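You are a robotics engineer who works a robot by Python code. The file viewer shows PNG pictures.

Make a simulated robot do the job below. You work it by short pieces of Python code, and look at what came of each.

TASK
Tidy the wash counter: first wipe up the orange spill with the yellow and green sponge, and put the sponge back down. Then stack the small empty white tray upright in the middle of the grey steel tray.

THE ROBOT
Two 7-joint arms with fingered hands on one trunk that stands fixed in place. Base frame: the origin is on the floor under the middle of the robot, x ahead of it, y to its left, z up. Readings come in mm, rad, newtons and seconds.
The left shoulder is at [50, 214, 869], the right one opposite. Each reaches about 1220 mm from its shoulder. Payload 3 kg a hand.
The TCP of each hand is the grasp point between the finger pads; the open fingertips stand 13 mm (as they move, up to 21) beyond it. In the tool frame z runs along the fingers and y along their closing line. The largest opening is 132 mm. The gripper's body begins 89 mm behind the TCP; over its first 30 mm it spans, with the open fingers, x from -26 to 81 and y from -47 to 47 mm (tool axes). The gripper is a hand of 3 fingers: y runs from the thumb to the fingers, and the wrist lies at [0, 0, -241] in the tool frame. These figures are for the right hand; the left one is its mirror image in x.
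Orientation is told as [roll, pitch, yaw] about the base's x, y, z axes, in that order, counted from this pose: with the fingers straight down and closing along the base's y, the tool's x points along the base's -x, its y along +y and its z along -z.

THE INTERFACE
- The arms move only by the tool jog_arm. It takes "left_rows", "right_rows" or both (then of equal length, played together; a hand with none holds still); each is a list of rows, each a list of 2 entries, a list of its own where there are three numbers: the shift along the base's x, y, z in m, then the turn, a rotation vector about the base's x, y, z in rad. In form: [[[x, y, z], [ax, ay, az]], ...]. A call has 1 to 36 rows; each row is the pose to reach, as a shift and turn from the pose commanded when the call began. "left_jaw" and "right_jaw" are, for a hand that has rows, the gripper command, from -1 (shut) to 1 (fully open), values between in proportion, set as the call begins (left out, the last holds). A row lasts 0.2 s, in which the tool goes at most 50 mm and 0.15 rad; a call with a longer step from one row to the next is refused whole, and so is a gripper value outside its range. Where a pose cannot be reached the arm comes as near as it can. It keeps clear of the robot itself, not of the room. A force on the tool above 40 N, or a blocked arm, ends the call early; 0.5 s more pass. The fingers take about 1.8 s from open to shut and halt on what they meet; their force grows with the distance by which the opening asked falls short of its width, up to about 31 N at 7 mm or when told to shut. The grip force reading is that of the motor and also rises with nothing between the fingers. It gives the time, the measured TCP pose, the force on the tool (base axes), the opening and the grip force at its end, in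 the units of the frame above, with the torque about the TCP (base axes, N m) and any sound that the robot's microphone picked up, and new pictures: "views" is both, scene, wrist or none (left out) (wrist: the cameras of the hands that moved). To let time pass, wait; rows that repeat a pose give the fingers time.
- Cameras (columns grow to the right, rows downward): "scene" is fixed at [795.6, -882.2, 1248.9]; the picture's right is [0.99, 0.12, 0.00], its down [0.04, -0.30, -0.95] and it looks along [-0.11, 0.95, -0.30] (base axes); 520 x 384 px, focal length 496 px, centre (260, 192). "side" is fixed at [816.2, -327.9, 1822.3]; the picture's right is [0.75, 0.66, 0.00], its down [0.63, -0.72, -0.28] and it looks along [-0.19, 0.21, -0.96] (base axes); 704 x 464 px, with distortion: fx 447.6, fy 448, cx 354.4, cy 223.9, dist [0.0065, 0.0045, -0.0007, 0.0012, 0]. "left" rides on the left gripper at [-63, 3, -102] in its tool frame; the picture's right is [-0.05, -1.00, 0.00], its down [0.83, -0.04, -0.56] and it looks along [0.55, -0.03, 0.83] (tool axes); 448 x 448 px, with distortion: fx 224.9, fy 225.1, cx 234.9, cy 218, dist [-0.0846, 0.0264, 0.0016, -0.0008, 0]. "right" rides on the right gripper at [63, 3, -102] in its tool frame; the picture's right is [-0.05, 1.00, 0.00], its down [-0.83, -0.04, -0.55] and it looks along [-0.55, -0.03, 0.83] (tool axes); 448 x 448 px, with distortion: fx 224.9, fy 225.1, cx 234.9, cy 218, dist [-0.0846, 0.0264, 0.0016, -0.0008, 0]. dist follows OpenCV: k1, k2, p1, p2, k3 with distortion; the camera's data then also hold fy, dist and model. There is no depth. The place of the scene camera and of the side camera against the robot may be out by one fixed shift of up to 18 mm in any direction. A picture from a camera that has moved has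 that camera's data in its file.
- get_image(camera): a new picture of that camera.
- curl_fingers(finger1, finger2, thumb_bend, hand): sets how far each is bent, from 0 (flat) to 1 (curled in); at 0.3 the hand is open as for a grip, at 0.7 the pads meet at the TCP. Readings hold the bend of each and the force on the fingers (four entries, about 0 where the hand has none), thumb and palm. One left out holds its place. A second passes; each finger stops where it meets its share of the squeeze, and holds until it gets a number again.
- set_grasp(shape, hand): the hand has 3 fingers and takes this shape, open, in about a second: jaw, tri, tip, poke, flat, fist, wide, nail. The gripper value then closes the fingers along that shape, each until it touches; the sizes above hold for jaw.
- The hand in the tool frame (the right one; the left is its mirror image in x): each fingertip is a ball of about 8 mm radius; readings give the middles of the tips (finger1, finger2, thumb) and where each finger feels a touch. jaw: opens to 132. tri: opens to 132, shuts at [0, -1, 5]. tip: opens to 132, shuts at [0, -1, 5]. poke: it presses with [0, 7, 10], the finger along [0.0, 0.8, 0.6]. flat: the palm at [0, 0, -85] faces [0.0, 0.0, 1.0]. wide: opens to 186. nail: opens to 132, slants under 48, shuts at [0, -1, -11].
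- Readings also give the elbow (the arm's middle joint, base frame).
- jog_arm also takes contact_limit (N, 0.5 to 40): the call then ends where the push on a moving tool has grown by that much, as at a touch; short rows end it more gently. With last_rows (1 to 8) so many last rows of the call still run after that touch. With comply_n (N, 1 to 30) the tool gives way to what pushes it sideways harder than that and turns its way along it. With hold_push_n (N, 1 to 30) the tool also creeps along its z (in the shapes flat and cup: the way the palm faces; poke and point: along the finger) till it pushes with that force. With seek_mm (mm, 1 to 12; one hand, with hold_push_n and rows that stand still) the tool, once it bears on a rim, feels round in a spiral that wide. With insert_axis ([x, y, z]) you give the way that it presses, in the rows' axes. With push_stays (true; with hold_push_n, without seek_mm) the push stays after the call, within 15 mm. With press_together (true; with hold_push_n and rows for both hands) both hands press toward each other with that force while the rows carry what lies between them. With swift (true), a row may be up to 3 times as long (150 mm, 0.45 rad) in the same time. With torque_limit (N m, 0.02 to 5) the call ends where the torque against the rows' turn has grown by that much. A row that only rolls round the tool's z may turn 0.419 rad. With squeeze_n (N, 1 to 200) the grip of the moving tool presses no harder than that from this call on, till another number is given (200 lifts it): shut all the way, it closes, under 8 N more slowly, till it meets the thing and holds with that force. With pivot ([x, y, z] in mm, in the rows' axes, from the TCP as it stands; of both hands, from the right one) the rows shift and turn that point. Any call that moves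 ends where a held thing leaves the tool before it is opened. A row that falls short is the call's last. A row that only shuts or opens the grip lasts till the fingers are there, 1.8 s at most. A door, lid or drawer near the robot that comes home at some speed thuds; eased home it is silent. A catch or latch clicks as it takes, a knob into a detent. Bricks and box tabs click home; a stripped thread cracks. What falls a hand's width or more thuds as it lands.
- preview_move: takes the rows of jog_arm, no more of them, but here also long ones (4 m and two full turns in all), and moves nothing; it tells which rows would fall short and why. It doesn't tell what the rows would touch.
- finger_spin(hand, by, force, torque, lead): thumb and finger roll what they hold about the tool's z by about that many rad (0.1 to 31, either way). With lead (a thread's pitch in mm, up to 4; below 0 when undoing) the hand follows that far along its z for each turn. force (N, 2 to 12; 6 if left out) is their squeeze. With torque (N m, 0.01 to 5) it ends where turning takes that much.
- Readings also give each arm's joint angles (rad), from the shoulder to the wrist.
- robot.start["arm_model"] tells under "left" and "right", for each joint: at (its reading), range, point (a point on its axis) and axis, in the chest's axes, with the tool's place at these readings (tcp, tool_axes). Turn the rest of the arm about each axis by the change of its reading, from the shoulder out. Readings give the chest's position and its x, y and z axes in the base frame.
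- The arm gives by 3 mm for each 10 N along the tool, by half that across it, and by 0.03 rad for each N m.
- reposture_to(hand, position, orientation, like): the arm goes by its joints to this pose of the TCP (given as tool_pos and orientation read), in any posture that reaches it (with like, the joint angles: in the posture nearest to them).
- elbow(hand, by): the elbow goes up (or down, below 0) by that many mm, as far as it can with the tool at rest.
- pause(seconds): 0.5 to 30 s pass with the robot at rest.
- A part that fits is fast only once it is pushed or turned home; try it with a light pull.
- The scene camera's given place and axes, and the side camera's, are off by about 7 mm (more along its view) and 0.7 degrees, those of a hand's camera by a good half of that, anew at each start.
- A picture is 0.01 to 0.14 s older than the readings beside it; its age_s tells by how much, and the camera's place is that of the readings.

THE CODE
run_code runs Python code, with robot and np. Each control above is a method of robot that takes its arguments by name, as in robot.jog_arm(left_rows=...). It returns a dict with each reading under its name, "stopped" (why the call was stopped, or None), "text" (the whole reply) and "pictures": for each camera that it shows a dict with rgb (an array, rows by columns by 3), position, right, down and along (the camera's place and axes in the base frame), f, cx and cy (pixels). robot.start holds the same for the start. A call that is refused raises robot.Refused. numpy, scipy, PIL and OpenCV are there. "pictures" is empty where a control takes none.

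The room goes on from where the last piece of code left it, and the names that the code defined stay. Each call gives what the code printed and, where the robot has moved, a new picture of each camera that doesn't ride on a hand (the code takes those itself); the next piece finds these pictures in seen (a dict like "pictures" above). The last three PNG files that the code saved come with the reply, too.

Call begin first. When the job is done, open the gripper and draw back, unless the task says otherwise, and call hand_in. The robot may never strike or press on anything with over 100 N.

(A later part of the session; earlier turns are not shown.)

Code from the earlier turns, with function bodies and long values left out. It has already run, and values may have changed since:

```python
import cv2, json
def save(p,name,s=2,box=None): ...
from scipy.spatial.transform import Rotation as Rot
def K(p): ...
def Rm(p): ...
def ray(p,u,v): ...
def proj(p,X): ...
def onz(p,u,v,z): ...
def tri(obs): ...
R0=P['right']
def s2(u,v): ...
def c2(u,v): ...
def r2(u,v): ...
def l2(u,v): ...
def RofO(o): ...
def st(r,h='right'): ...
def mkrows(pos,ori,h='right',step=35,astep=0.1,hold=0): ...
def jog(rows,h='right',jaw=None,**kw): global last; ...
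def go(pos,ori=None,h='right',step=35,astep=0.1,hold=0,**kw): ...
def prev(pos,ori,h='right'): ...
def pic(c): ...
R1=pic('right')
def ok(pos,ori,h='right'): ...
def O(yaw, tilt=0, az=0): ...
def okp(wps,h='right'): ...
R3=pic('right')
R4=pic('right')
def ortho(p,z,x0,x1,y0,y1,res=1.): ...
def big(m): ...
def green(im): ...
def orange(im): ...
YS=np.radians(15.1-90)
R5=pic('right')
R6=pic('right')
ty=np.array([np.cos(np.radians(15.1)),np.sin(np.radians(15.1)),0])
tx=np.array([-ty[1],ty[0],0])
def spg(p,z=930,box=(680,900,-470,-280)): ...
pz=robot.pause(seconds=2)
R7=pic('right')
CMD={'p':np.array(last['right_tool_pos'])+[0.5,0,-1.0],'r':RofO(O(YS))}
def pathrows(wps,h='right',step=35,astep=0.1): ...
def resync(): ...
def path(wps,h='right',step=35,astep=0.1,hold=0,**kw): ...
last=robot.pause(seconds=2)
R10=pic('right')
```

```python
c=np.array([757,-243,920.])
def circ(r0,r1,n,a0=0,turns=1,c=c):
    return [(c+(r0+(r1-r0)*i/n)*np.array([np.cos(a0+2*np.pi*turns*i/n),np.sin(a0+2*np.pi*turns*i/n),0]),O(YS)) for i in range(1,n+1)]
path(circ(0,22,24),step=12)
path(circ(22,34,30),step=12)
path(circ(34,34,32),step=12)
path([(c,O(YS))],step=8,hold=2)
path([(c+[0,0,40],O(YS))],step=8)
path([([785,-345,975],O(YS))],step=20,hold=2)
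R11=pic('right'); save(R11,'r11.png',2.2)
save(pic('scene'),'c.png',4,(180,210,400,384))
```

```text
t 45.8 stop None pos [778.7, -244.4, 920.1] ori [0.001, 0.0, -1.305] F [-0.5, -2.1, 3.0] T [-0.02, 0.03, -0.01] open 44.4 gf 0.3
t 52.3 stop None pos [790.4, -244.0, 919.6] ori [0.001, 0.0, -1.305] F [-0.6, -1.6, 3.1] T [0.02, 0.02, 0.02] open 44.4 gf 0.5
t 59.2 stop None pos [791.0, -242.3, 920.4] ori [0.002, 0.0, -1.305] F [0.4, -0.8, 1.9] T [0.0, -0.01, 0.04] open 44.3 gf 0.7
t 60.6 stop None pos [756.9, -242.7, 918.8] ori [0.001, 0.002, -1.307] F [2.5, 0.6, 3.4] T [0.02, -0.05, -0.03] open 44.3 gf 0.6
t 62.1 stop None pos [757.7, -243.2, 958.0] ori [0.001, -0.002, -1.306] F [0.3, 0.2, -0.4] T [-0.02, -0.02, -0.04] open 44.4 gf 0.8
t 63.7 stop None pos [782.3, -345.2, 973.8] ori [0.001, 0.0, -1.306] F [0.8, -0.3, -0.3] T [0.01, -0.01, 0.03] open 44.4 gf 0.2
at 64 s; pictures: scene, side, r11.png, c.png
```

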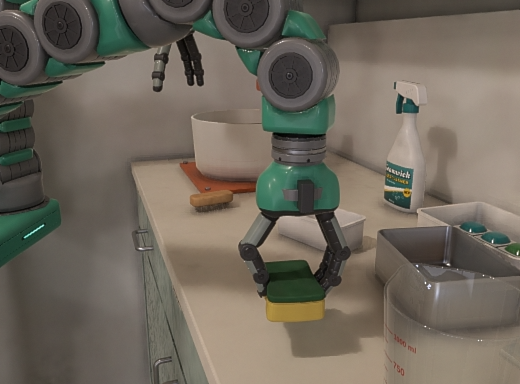

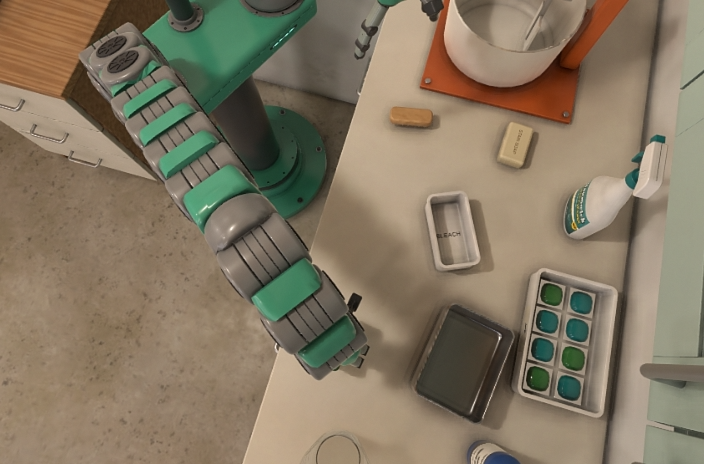

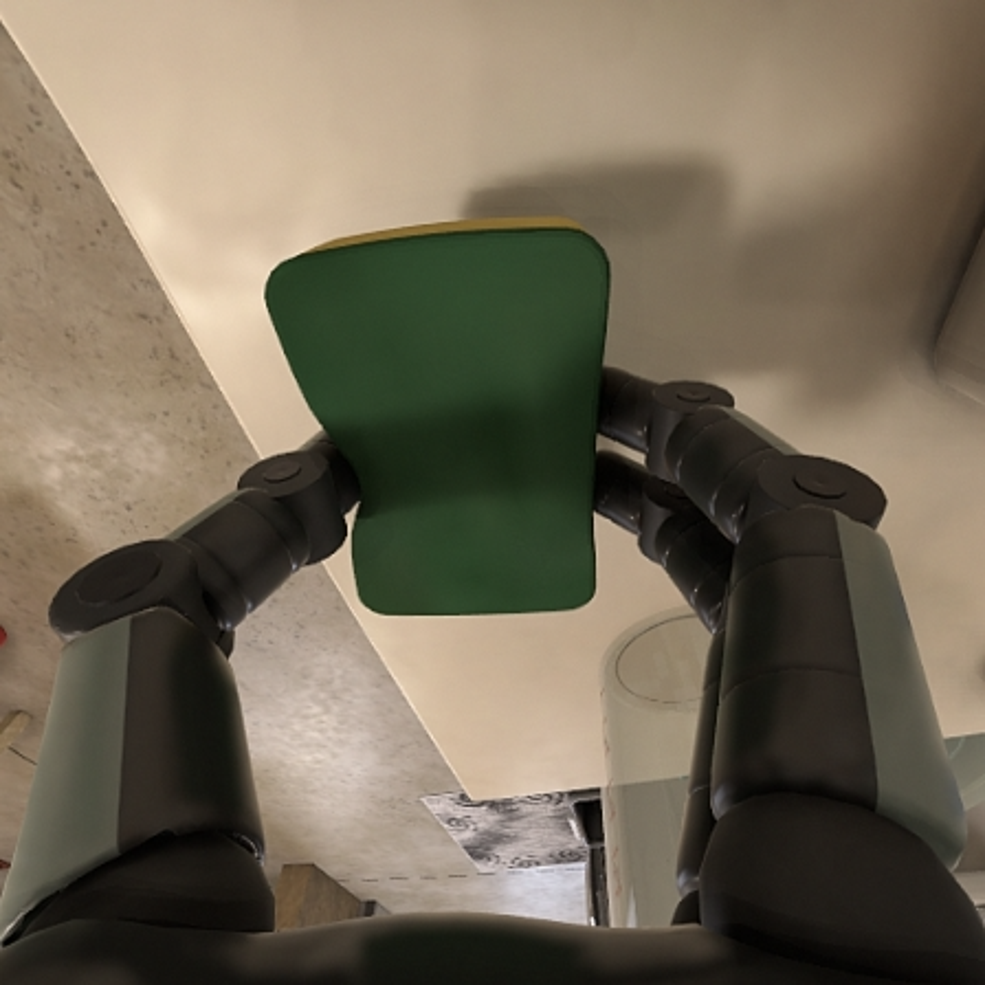

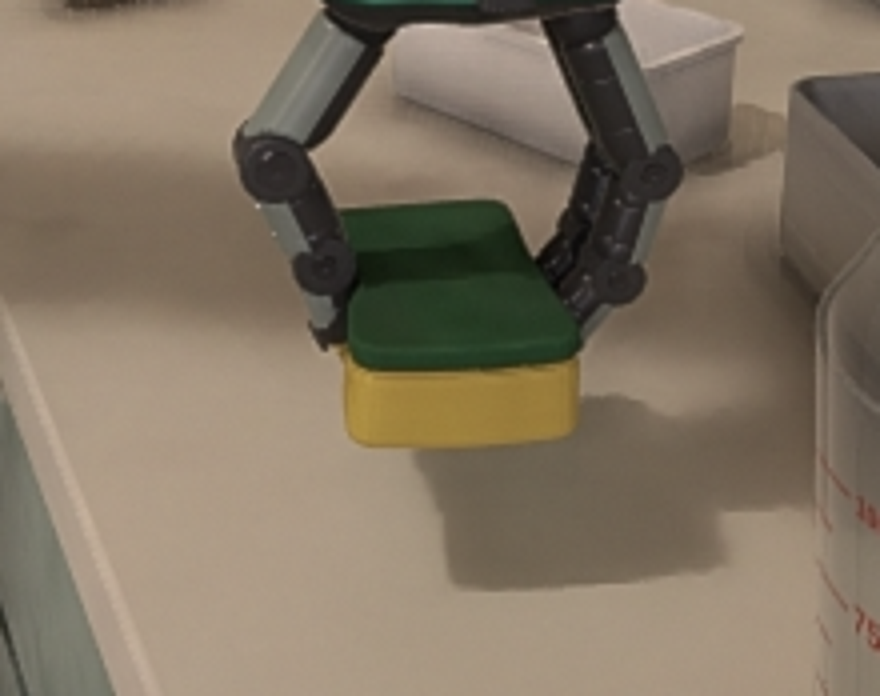

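```python
path([([755,-315,1025],O(YS))],step=20,hold=2)
R12=pic('right'); save(R12,'r12.png',2.2)
C1=pic('scene');save(C1,'c.png',5,(200,240,380,350))
a=ortho(R12,900,640,880,-360,-120,0.4)[0];b=ortho(R4,900,640,880,-360,-120,0.4)[0]
save(np.hstack([a,b]),'o.png',1)
```

```text
t 65.0 stop None pos [756.3, -315.0, 1023.6] ori [0.001, -0.002, -1.306] F [0.5, 0.6, -0.3] T [-0.03, -0.01, 0.03] open 44.4 gf 1.0
at 65 s; pictures: scene, side, r12.png, c.png, o.png
```

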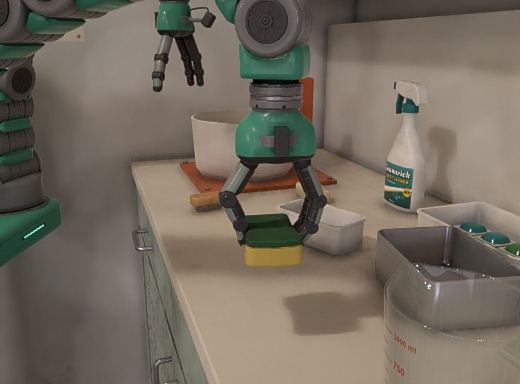

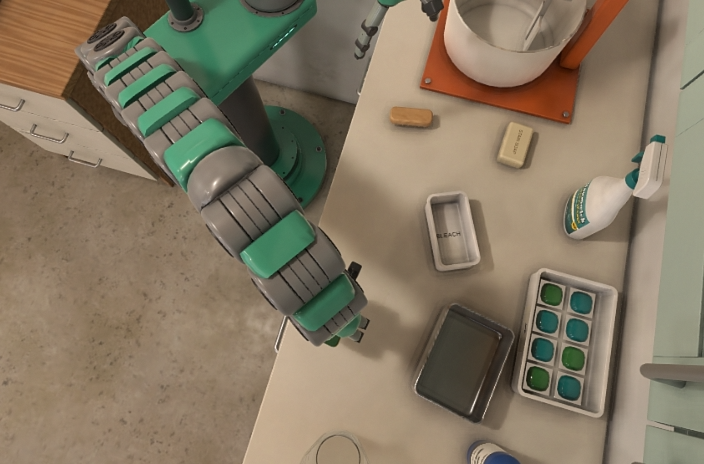

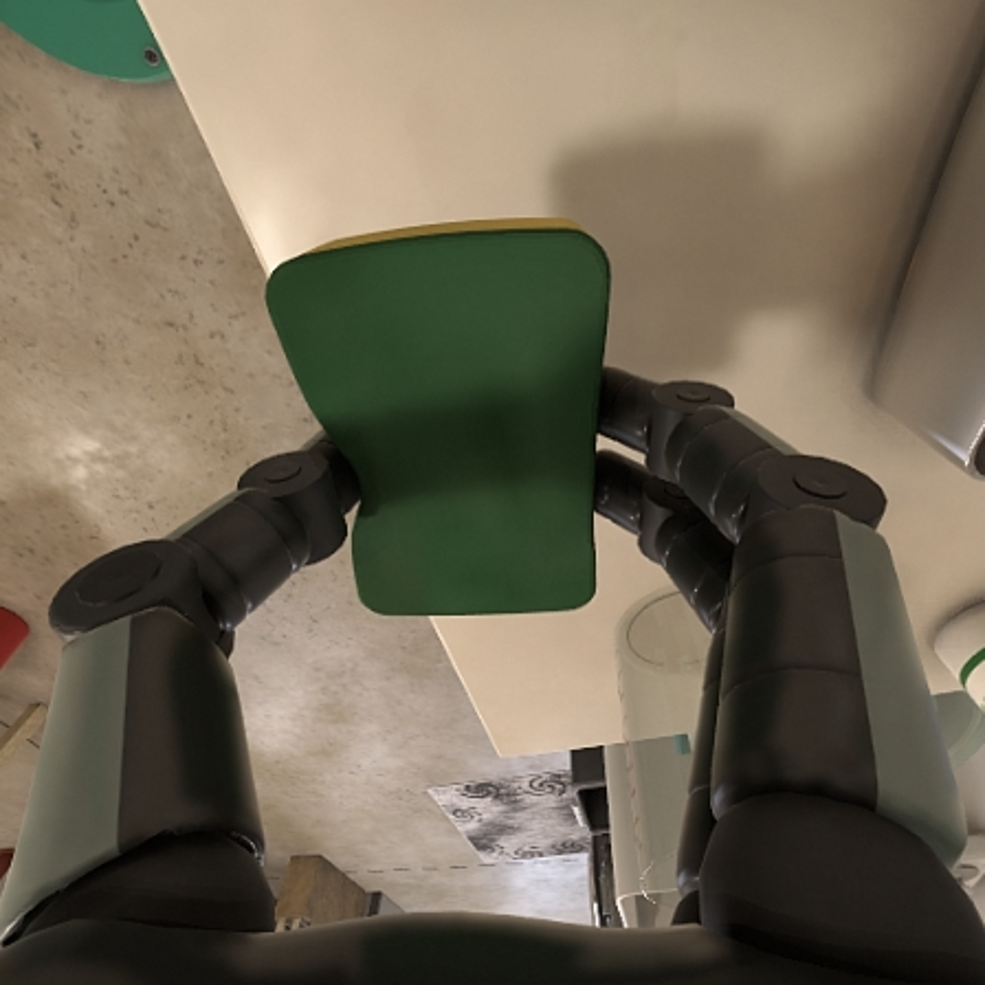

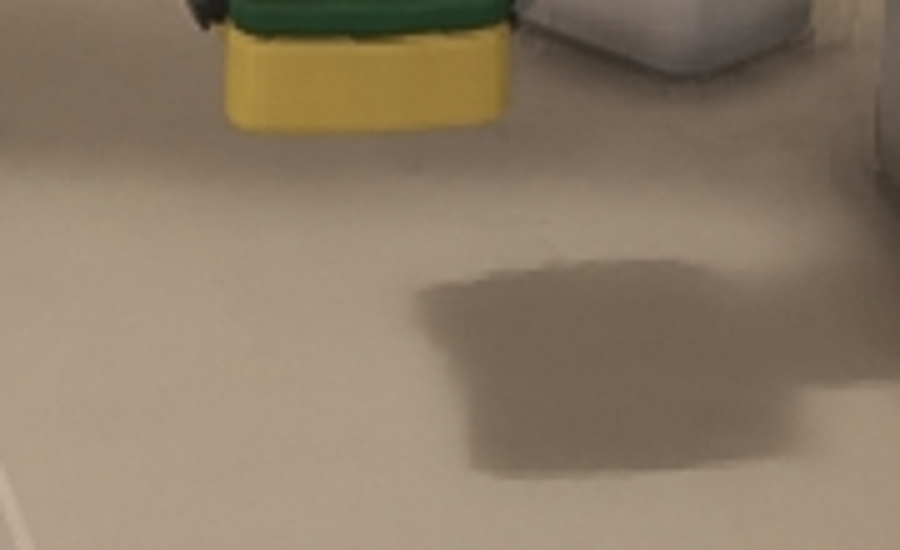

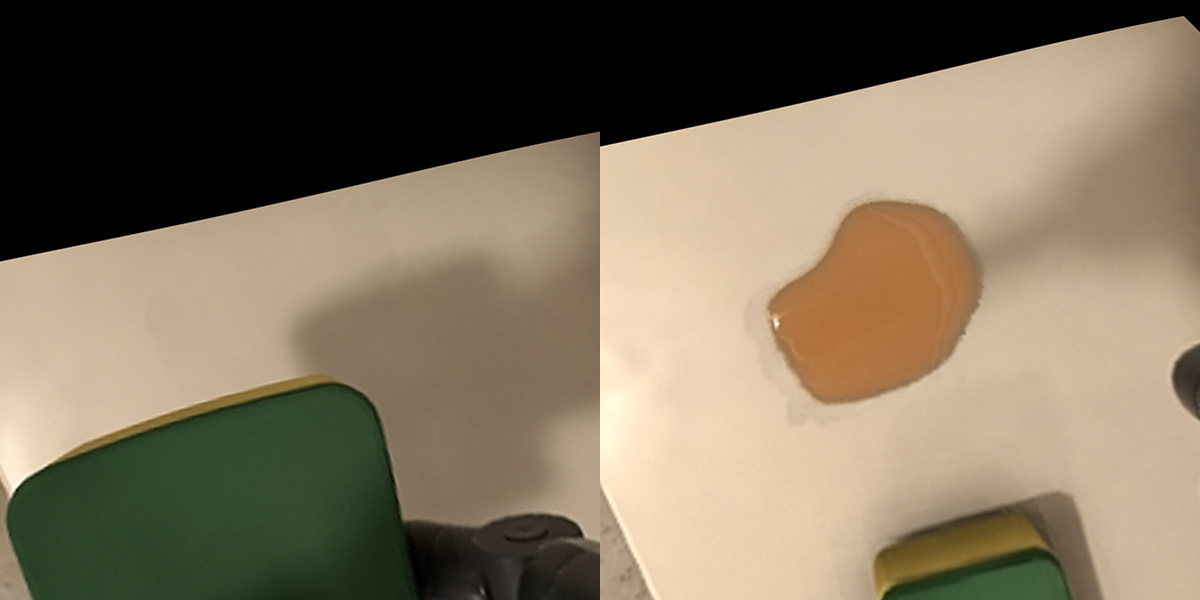

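```python
path([(c+[0,0,40],O(YS))],step=25,hold=1)
path([(c+[0,0,12],O(YS))],step=10)
path([(c+[0,0,-0.5],O(YS))],step=3,hold=2)
def w(a,b): return (c+[0,0,-0.5]+ty*a+tx*b,O(YS))
path([w(-48,0),w(-48,25),w(45,25),w(45,0)],step=8)
path([w(-48,0),w(-48,-25),w(45,-25),w(45,0)],step=8)
path([w(-30,0),w(0,0)],step=8,hold=3)
path([(c+[0,0,40],O(YS))],step=8)
path([([755,-315,1025],O(YS))],step=20,hold=2)
R13=pic('right'); save(R13,'r12.png',2.2)
a=ortho(R13,900,640,880,-360,-120,0.4)[0];b=ortho(R12,900,640,880,-360,-120,0.4)[0]
save(np.clip((np.hstack([a,b]).astype(float)-110)*2.2,0,255),'o.png',1)
```

```text
t 66.3 stop None pos [757.8, -243.4, 957.4] ori [-0.003, 0.002, -1.307] F [0.8, 0.5, -0.8] T [0.02, -0.01, 0.03] open 44.4 gf 0.4
t 67.3 stop None pos [755.9, -242.6, 930.1] ori [-0.003, 0.002, -1.307] F [-1.0, 0.0, -0.5] T [0.01, -0.02, -0.03] open 44.4 gf 0.4
t 68.8 stop None pos [756.4, -243.0, 920.8] ori [-0.001, 0.002, -1.307] F [-0.1, -0.5, 4.0] T [0.02, 0.0, -0.02] open 44.5 gf 0.8
t 74.4 stop None pos [799.6, -229.2, 918.4] ori [-0.004, 0.006, -1.304] F [-0.2, 3.2, 5.1] T [0.02, 0.0, 0.0] open 44.6 gf 0.6
t 81.3 stop None pos [798.1, -231.2, 919.5] ori [-0.004, 0.002, -1.305] F [0.6, -1.4, 2.9] T [-0.06, 0.0, -0.01] open 44.3 gf 0.8
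t 84.7 stop None pos [755.0, -241.3, 918.4] ori [-0.005, 0.002, -1.305] F [-2.0, 0.0, 4.4] T [0.0, 0.05, -0.04] open 44.3 gf 0.6
t 86.2 stop None pos [757.2, -242.4, 958.7] ori [-0.002, 0.002, -1.305] F [1.0, 0.2, 0.3] T [-0.01, -0.03, -0.02] open 44.3 gf 0.9
t 88.0 stop None pos [754.6, -314.3, 1026.0] ori [-0.002, 0.002, -1.305] F [-0.6, -0.3, -0.5] T [0.0, 0.02, 0.0] open 44.3 gf 0.7
at 88 s; pictures: scene, side, r12.png, o.png
```

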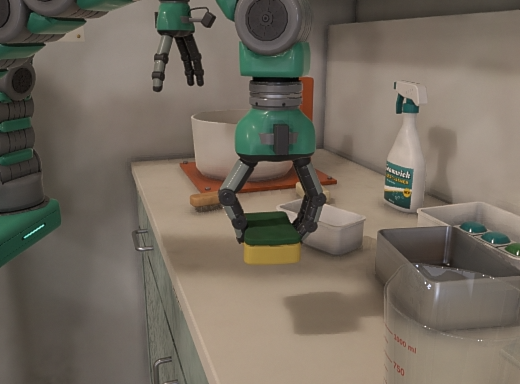

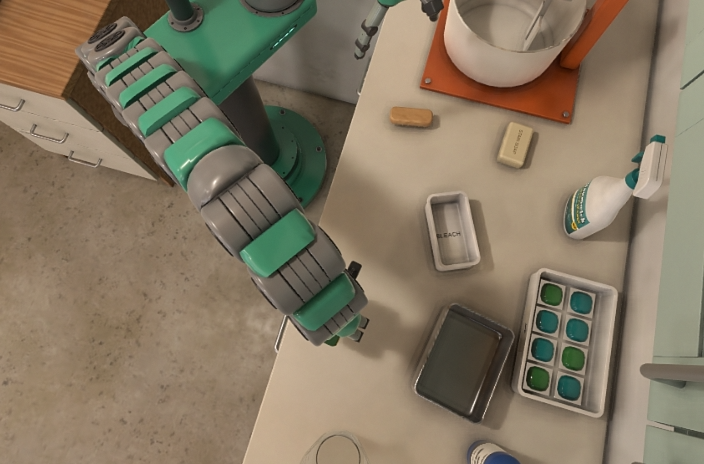

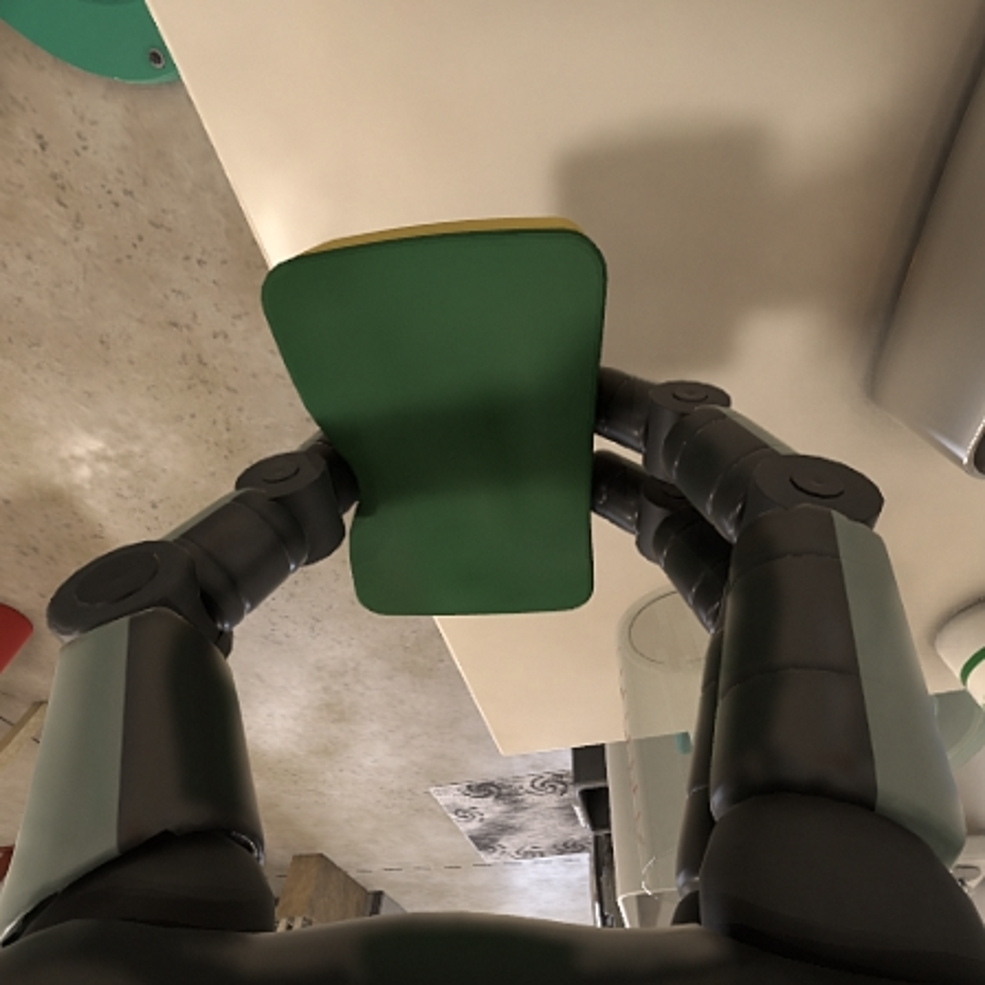

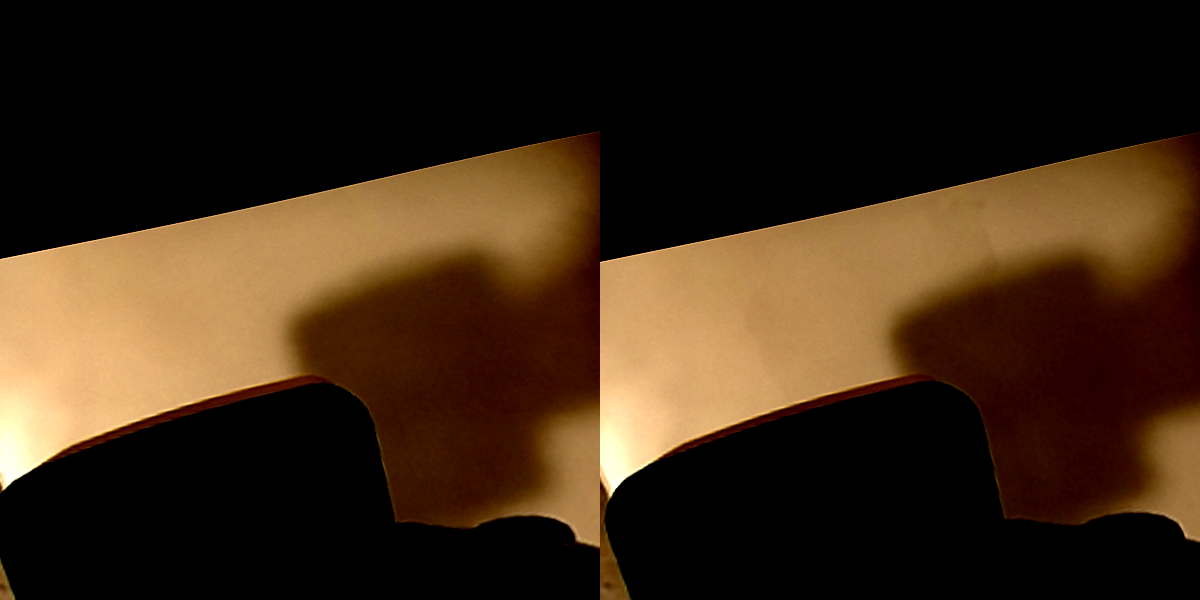

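```python
path([([797,-376,965],O(YS))],step=20,hold=1)
path([([797,-376,932],O(YS))],step=10)
path([([797,-376,923.5],O(YS))],step=3,hold=3)
print(last['right_mean force'])
jog([[[0,0,0],[0,0,0]]]*7,jaw=0.6)
path([([795,-376,975],O(YS))],step=10,hold=1)
p=pic('right');spg(p)
path([([740,-270,1020],O(YS))],step=25,hold=2,jaw=1)
R14=pic('right'); save(R14,'r.png',2.2)
```

```text
t 89.6 stop None pos [796.7, -373.7, 963.5] ori [-0.002, 0.002, -1.305] F [0.1, -1.3, 0.4] T [0.03, -0.03, -0.02] open 44.3 gf 0.9
t 90.9 stop None pos [795.8, -374.9, 930.7] ori [-0.004, 0.003, -1.305] F [0.6, -0.4, -0.7] T [-0.02, -0.01, 0.03] open 44.3 gf 0.5
t 92.2 stop None pos [797.8, -376.2, 923.0] ori [-0.002, 0.002, -1.305] F [0.3, 0.5, 0.9] T [-0.01, -0.01, -0.01] open 44.6 gf 0.7
[-0.15, 0.29, 0.79]
t 94.8 stop None pos [797.7, -376.3, 922.7] ori [-0.002, 0.002, -1.305] F [2.0, 0.0, 0.4] T [-0.01, 0.01, -0.03] open 102.4 gf 0.1
t 96.4 stop None pos [794.2, -374.9, 974.6] ori [-0.002, 0.002, -1.305] F [-0.6, -0.2, -0.1] T [-0.01, -0.03, 0.01] open 102.4 gf 0.1
sponge 930 [ 784.4 -376.4] [64.9 95.1] 15.1
t 98.1 stop None pos [739.2, -271.0, 1018.5] ori [-0.002, 0.002, -1.305] F [0.4, 0.8, 0.0] T [0.0, 0.0, -0.01] open 131.1 gf 0.1
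at 98 s; pictures: scene, side, r.png
```

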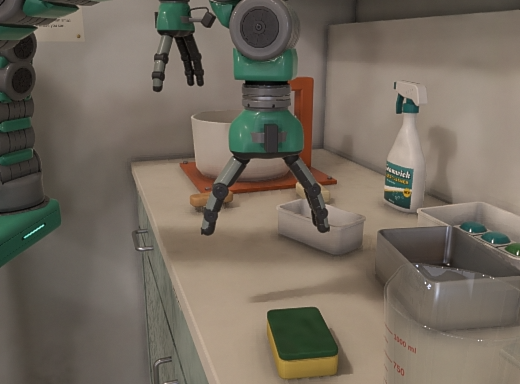

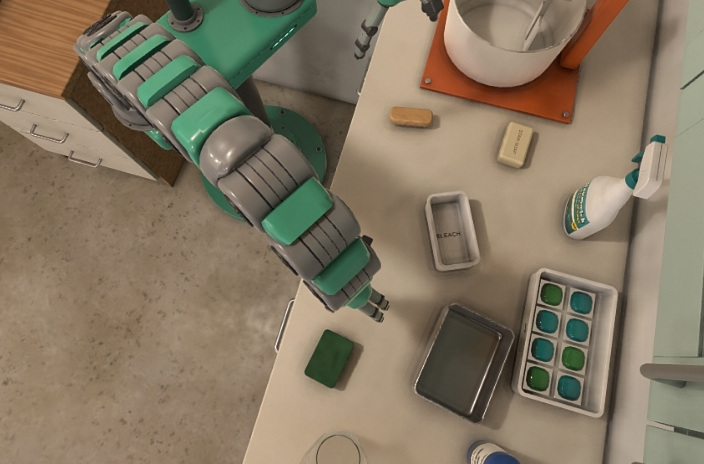

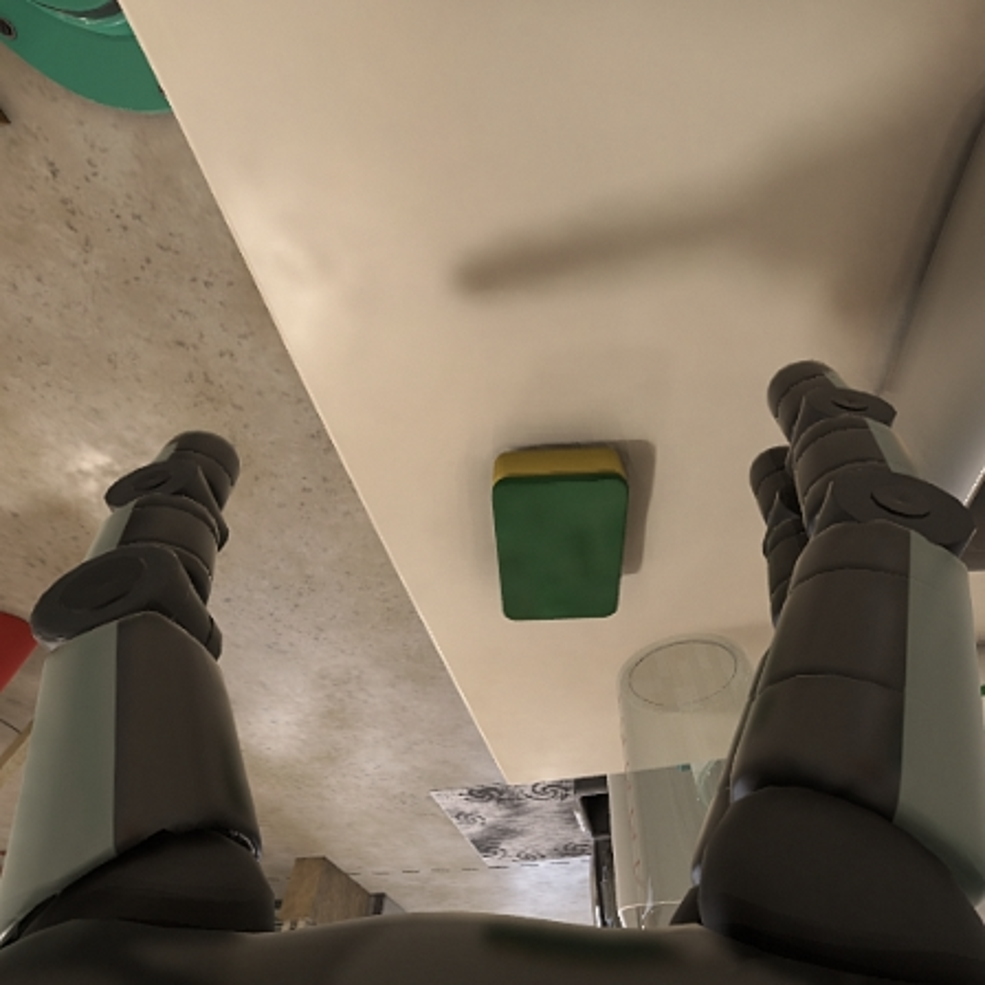

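```python
D=np.radians
def OT(az,tilt): return O(D(az)-np.pi,tilt,D(az))
print('blue base',onz(R1,390/2.2,682/2.2,900),'top',tri([(R1,355/2.2,885/2.2),(R0,1181/1.6-448,622/1.6)]))
print('spray',tri([s2(1165,440),c2(1010,505)]),tri([s2(1300,340),c2(1030,220)]))
w1=([760,-150,1050],OT(47,0.45))
print(okp([w1,([800,-30,1050],OT(47,0.55))]))
for t in [0.5,0.55,0.6,0.65]:
    print(t,okp([w1,([800,-30,1030],OT(47,t)),([805,-25,930],OT(47,t))]))
    print(t,okp([w1,([900,-215,1030],OT(13,t)),([980,-215,1025],OT(13,t))]))
    print(t,okp([w1,([900,-215,940],OT(13,t)),([980,-215,935],OT(13,t))]))
```

```text
blue base [1133.601 -335.19   900.   ] top (array([ 924.9, -310.6, 1148.7]), [2.0, 2.0])
spray (array([997. , 212.4, 889.4]), [5.0, 5.0]) (array([ 986.7,  209.4, 1142.9]), [0.5, 0.5])
OK
0.5 OK
0.5 n=14 (row 14: the arm can't take that pose from this posture; short by 30.0 mm and 0.0 rad; no clear posture reaches the last pose from here; it does with the tool turned by [0.192, -0.14, 0.087] rad about the base axes)
0.5 n=14 (row 14: the arm can't take that pose from this posture; short by 4.0 mm and 0.0 rad; no clear posture reaches the last pose from here; it does with the tool turned by [0.192, -0.14, 0.087] rad about the base axes)
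0.55 OK
0.55 n=15 (row 15: the arm can't take that pose from this posture; short by 15.0 mm and 0.0 rad; no clear posture reaches the last pose from here; it does with the tool turned by [0.192, -0.14, 0.105] rad about the base axes)
0.55 OK
0.6 OK
0.6 OK
0.6 OK
0.65 OK
0.65 OK
0.65 OK
at 98 s; pictures: scene, side
```

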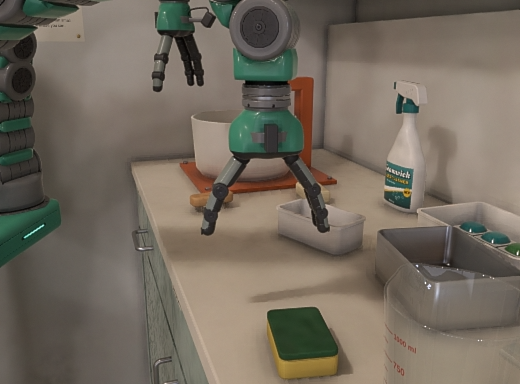

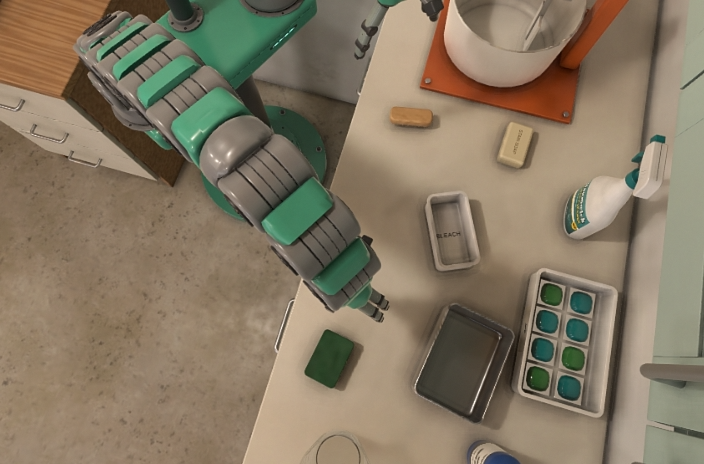

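```python
path([([760,-200,1055],OT(30,0.45))],step=30,hold=0)
path([([850,-215,1055],OT(13,0.6))],step=25,hold=2)
V1=pic('right')
path([([930,-215,1050],OT(13,0.6))],step=20,hold=2)
V2=pic('right'); save(V1,'v1.png',2.2);save(V2,'v2.png',2.2)
```

```text
t 101.3 stop None pos [758.4, -200.5, 1054.6] ori [-0.004, 0.453, -2.621] F [0.1, 0.6, 0.4] T [-0.05, -0.02, -0.02] open 131.1 gf 0.1
t 102.6 stop None pos [849.2, -214.1, 1054.2] ori [-0.006, 0.601, -2.918] F [-0.7, -0.1, 0.3] T [-0.03, -0.02, -0.03] open 131.1 gf 0.0
t 104.2 stop None pos [928.8, -215.4, 1050.4] ori [-0.005, 0.597, -2.915] F [-0.4, -0.2, -0.5] T [-0.01, -0.05, 0.02] open 131.1 gf 0.1
at 104 s; pictures: scene, side, v1.png, v2.png
```

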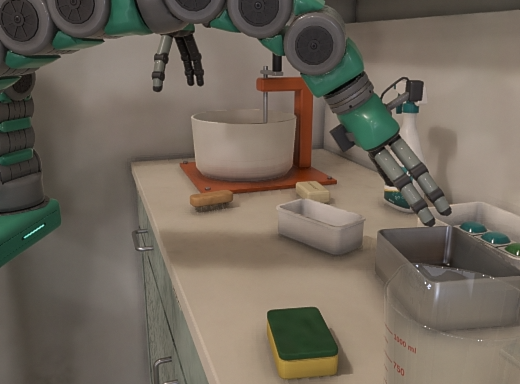

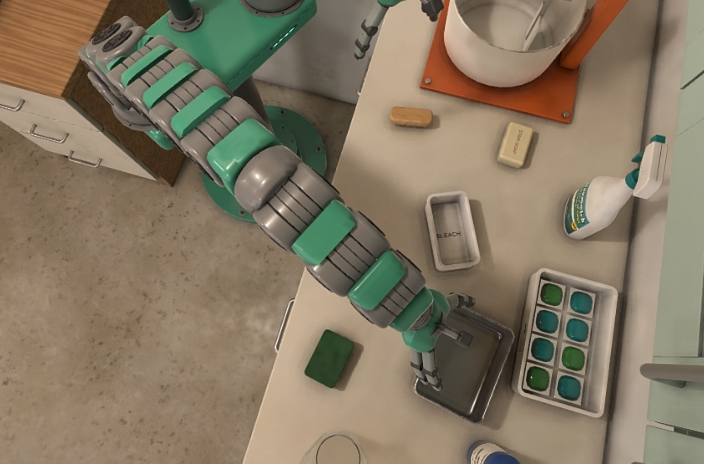

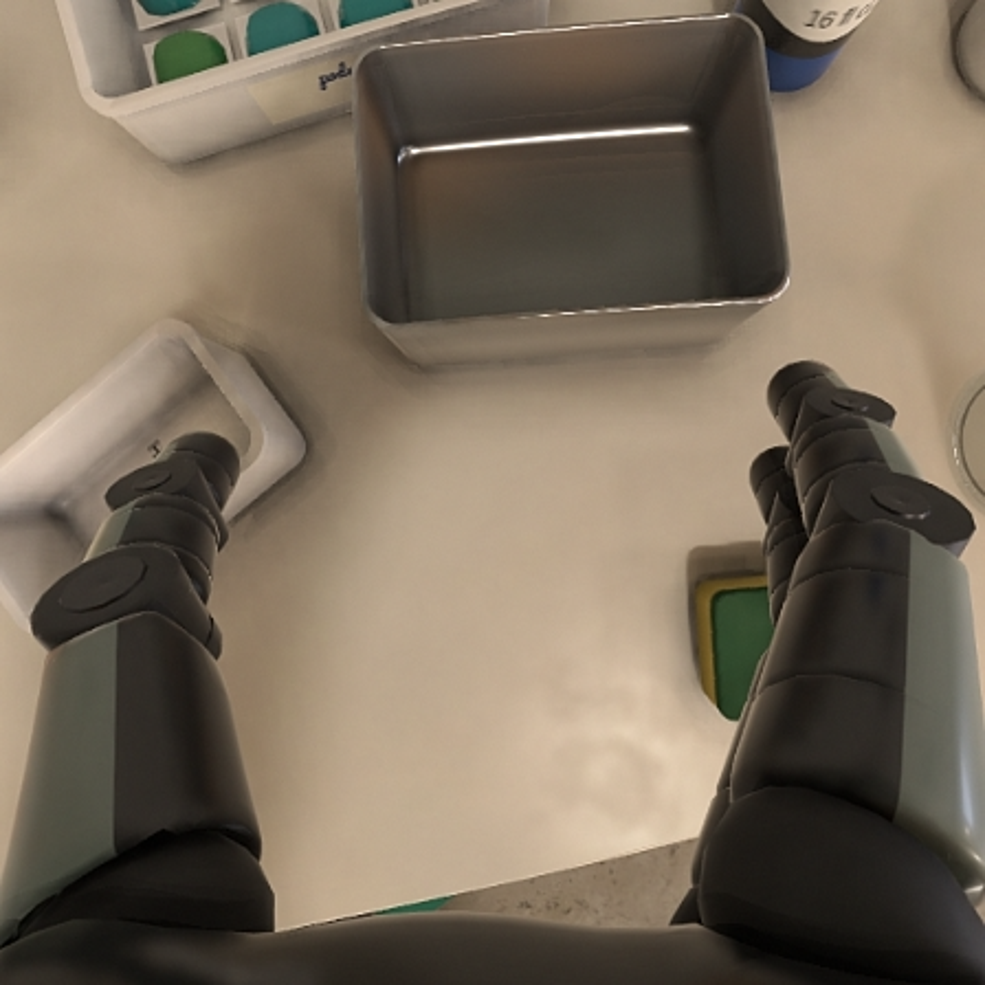

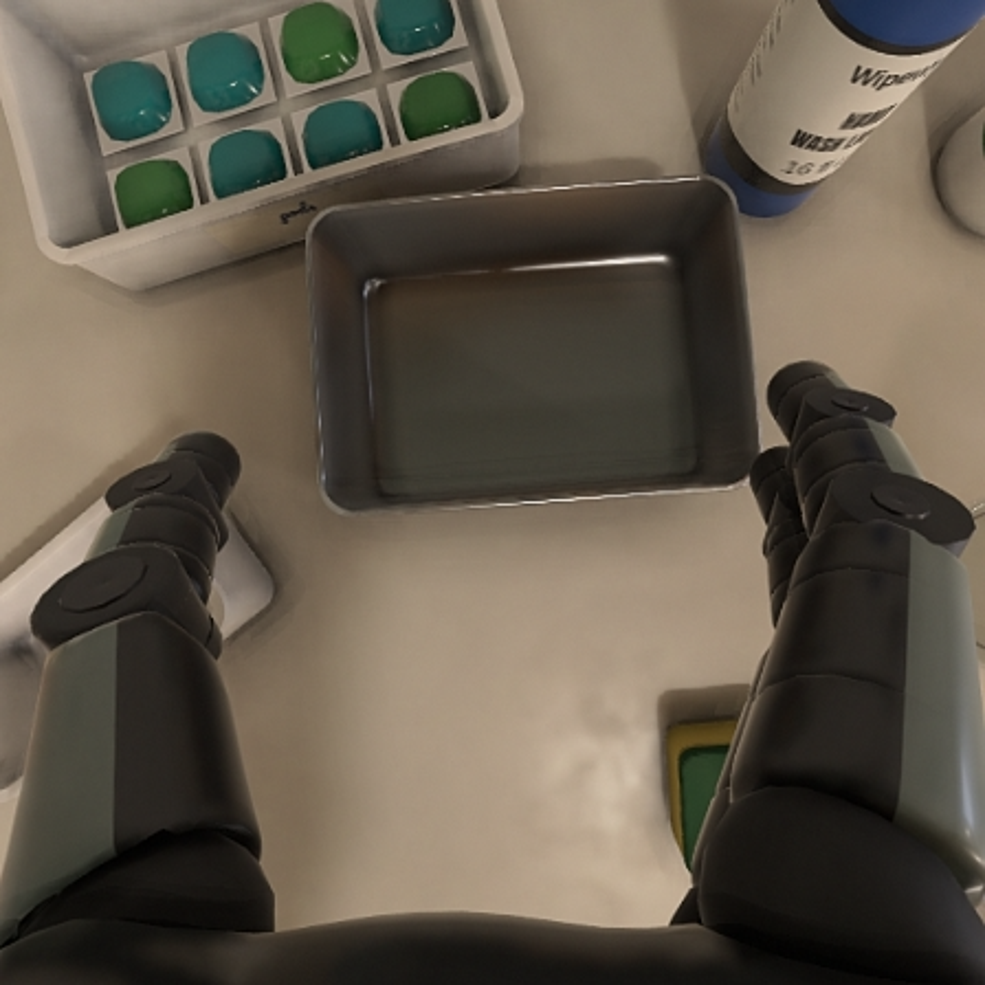

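```python
path([([820,-150,1050],OT(30,0.6)),([765,-70,1040],OT(47,0.6))],step=25,hold=2)
V3=pic('right')
path([([805,-20,1030],OT(47,0.6))],step=20,hold=2)
V4=pic('right'); save(V3,'v3.png',2.2);save(V4,'v4.png',2.2)
```

```text
t 106.8 stop None pos [766.0, -70.7, 1038.2] ori [0.002, 0.601, -2.319] F [-0.5, -0.5, -0.4] T [-0.01, 0.01, -0.01] open 131.1 gf 0.1
t 108.3 stop None pos [804.5, -18.9, 1031.1] ori [0.0, 0.601, -2.319] F [-0.1, 0.5, 0.4] T [0.03, 0.0, -0.03] open 131.1 gf 0.1
at 108 s; pictures: scene, side, v3.png, v4.png
```

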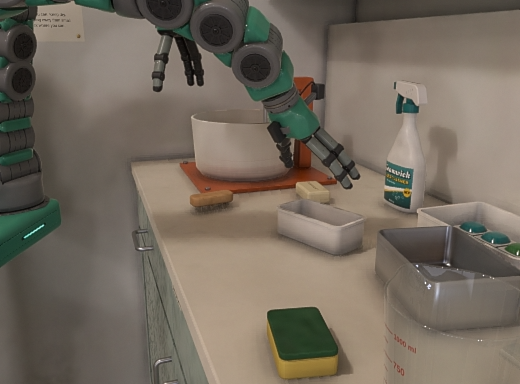

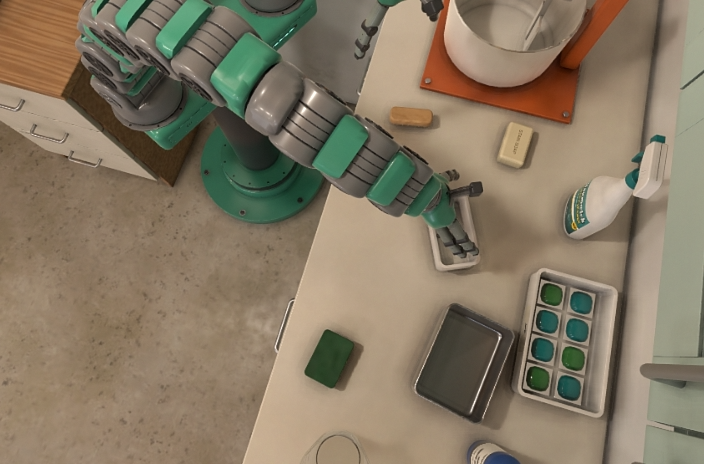

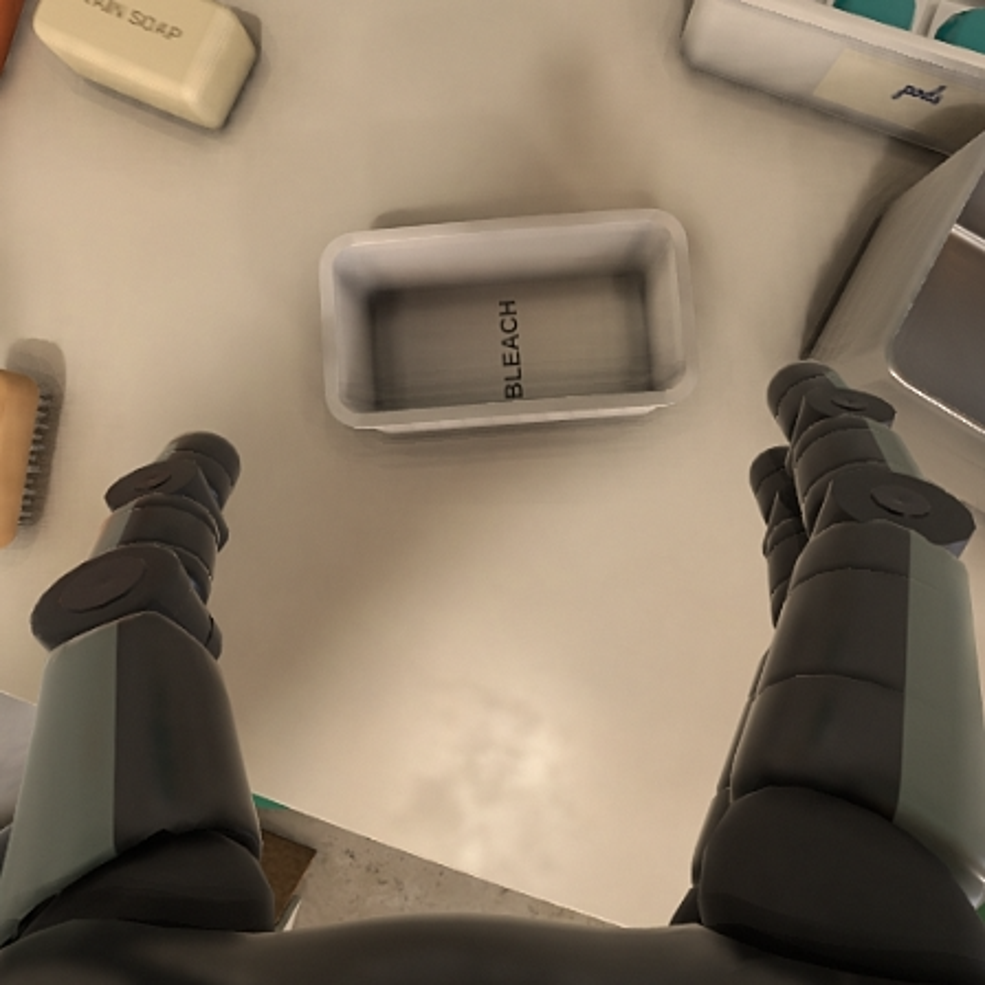

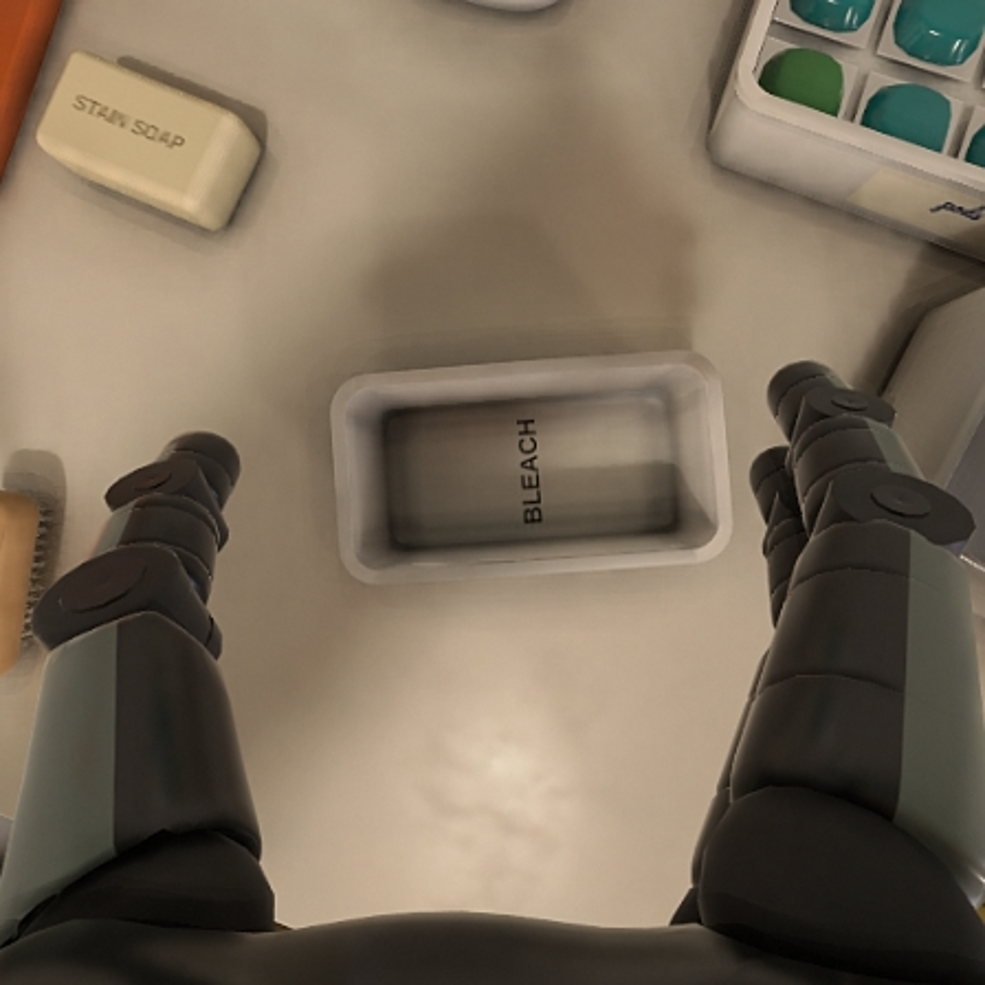

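```python
from scipy.optimize import least_squares
Rct=np.array([[-0.05,1.0,0],[-0.83,-0.04,-0.55],[-0.55,-0.03,0.83]])
def corr(p,x):
    # x: shift in camera axes (3), rotvec in camera axes (3)
    q=dict(p);R=Rm(p);q['position']=np.array(p['position'])+R.T@x[:3]
    R2=Rot.from_rotvec(x[3:]).as_matrix()@R;q['right'],q['down'],q['along']=R2;return q
def px(u,v,s=2.2): return ((u+.5)/s-.5,(v+.5)/s-.5)
E=[] # (pic, obj, side, uv)
def add(p,obj,d,s=2.2):
    for side,pts in d.items():
        for q in pts: E.append((p,obj,side,px(*q,s)))
# sides: F far(+a), N near(-a), L (+b), R (-b)
add(V1,'st',{'F':[(400,42),(560,26),(700,15)],'N':[(420,324),(560,316),(740,303)],'L':[(353,100),(358,200),(363,280)],'R':[(768,70),(779,160),(788,250)]})
add(V2,'st',{'F':[(360,202),(520,187),(680,176)],'N':[(380,513),(540,503),(710,491)],'L':[(306,260),(311,370),(318,470)],'R':[(743,230),(752,330),(758,440)]})
add(R1,'st',{'F':[(450,714),(590,711)],'N':[(440,621),(590,616)],'R':[(404,650),(416,695)],'L':[(623,645),(617,690)]})
add(R3,'st',{'F':[(440,801),(620,799)],'N':[(430,710),(620,705)],'R':[(393,745),(407,785)],'L':[(657,740),(647,785)]})
add(V3,'wt',{'F':[(380,228),(500,217),(630,209)],'N':[(380,428),(510,418),(650,409)],'L':[(319,280),(325,380)],'R':[(689,250),(694,370)]})
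add(V4,'wt',{'F':[(390,372),(520,361),(660,351)],'N':[(400,583),(540,573),(680,564)],'L':[(331,420),(340,540)],'R':[(724,400),(733,520)]})
add(R5,'sp',{'L':[(450,204),(580,195)],'R':[(470,497),(590,491)],'N':[(396,270),(428,460)],'F':[(630,240),(617,460)]})
add(R6,'sp',{'L':[(370,249),(620,235)],'R':[(440,646),(600,639)],'N':[(303,330),(381,600)],'F':[(685,310),(647,590)]})
add(R4,'sp',{'L':[(530,475),(600,473)],'R':[(530,619),(600,617)],'N':[(499,500),(505,590)],'F':[(633,500),(623,590)]})
add(R1,'sp',{'L':[(405,395),(415,445)],'R':[(268,410),(285,455)],'N':[(300,384),(380,377)],'F':[(310,470),(400,465)]})
PT=[('B',V3,px(513,393)),('B',V4,px(533,518)),('H',V3,px(507,306)),('H',V4,px(526,425))]
spl=[]
for p in [R0,R1,R3,R4]:
    im,X,Y=ortho(p,900,680,820,-295,-160,0.5);m=orange(im);spl.append((p,proj(p,[X[m].mean(),Y[m].mean(),900.5])[0]))
objs=['st','wt','sp']
x0=np.r_[np.zeros(6),[980,-215,972,D(13),125,180],[805,-25,954,D(47),82,160],[793,-378,930,D(15),65,95],[753,-244]]
def res(x):
    r=list(x[:3]/3)+list(x[3:6]/0.006)
    for p,o,side,uv in E:
        q=corr(p,x[:6]);cx,cy,z,a,W,L=x[6+6*objs.index(o):12+6*objs.index(o)]
        A=np.array([np.cos(a),np.sin(a),0]);B=np.array([-A[1],A[0],0]);C=np.array([cx,cy,z])
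        P0,d={'F':(C+A*W/2,B),'N':(C-A*W/2,B),'L':(C+B*L/2,A),'R':(C-B*L/2,A)}[side]
        oo,dd=ray(q,*uv);n=np.cross(d,P0-oo);n/=np.linalg.norm(n);r.append(n@dd*225/0.7)
    for p,uv in spl:
        r+=list((proj(corr(p,x[:6]),[x[24],x[25],900.5])[0]-uv)/0.7)
    return np.array(r)
sol=least_squares(res,x0,x_scale=np.where(np.abs(x0)>1,1,0.01),loss='soft_l1');x=sol.x
print(x[:6],np.sqrt(np.mean(sol.fun**2)))
for i,o in enumerate(objs): v=x[6+6*i:12+6*i].copy();v[3]=np.degrees(v[3]);print(o,v)
print(x[24:]);XC=x[:6].copy();ST=x[6:12].copy();WT=x[12:18].copy()
print(tri([(corr(p,XC),*uv) for n,p,uv in PT if n=='B']),tri([(corr(p,XC),*uv) for n,p,uv in PT if n=='H']))
def rect(o,z=None):
    cx,cy,zz,a,W,L=o;A=np.array([np.cos(a),np.sin(a),0]);B=np.array([-A[1],A[0],0]);C=np.array([cx,cy,zz if z is None else z])
    return C,A,B,W,L
def orthoR(p,o,z,ha,hb,res=0.25):
    C,A,B,W,L=rect(o,z);bs=np.arange(hb,-hb,-res);as_=np.arange(ha,-ha,-res)
    Bg,Ag=np.meshgrid(bs,as_);pts=C+Ag[...,None]*A+Bg[...,None]*B
    uv=proj(p,pts.reshape(-1,3)).reshape(*Ag.shape,2).astype(np.float32)
    im=cv2.remap(np.array(p['rgb']).astype(np.uint8),uv[...,0],uv[...,1],cv2.INTER_CUBIC)
    for k in range(-10,11):
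        i=int((ha-10*k)/res);j=int((hb-10*k)/res);cc=(255,0,0) if k%5==0 else (0,255,255)
        if 0<=i<im.shape[0]: cv2.line(im,(int(hb/res)-5,i),(int(hb/res)+5,i),cc,1)
        if 0<=j<im.shape[1]: cv2.line(im,(j,int(ha/res)-5),(j,int(ha/res)+5),cc,1)
    return im
save(np.vstack([orthoR(corr(V4,XC),WT,WT[2],55,100,0.2),orthoR(corr(V4,XC),WT,903,55,100,0.2)]),'a.png',1)
save(np.vstack([orthoR(corr(V2,XC),ST,ST[2],75,110,0.25),orthoR(corr(V2,XC),ST,902,75,110,0.25)]),'b.png',1)
```

```text
[ 4.469  0.158  1.627  0.001 -0.006  0.002] 0.9538567010891789
st [ 983.075 -214.192  968.44    14.648  131.949  182.999]
wt [811.428 -23.142 952.879  48.721  85.705 158.169]
sp [ 796.2   -374.571  931.304   15.388   64.889   95.872]
[ 755.784 -240.728]
(array([795.7, -40.5, 904.4]), [0.7, 0.7]) (array([826.1,  -5.6, 903.1]), [0.5, 0.5])
at 108 s; pictures: a.png, b.png
```

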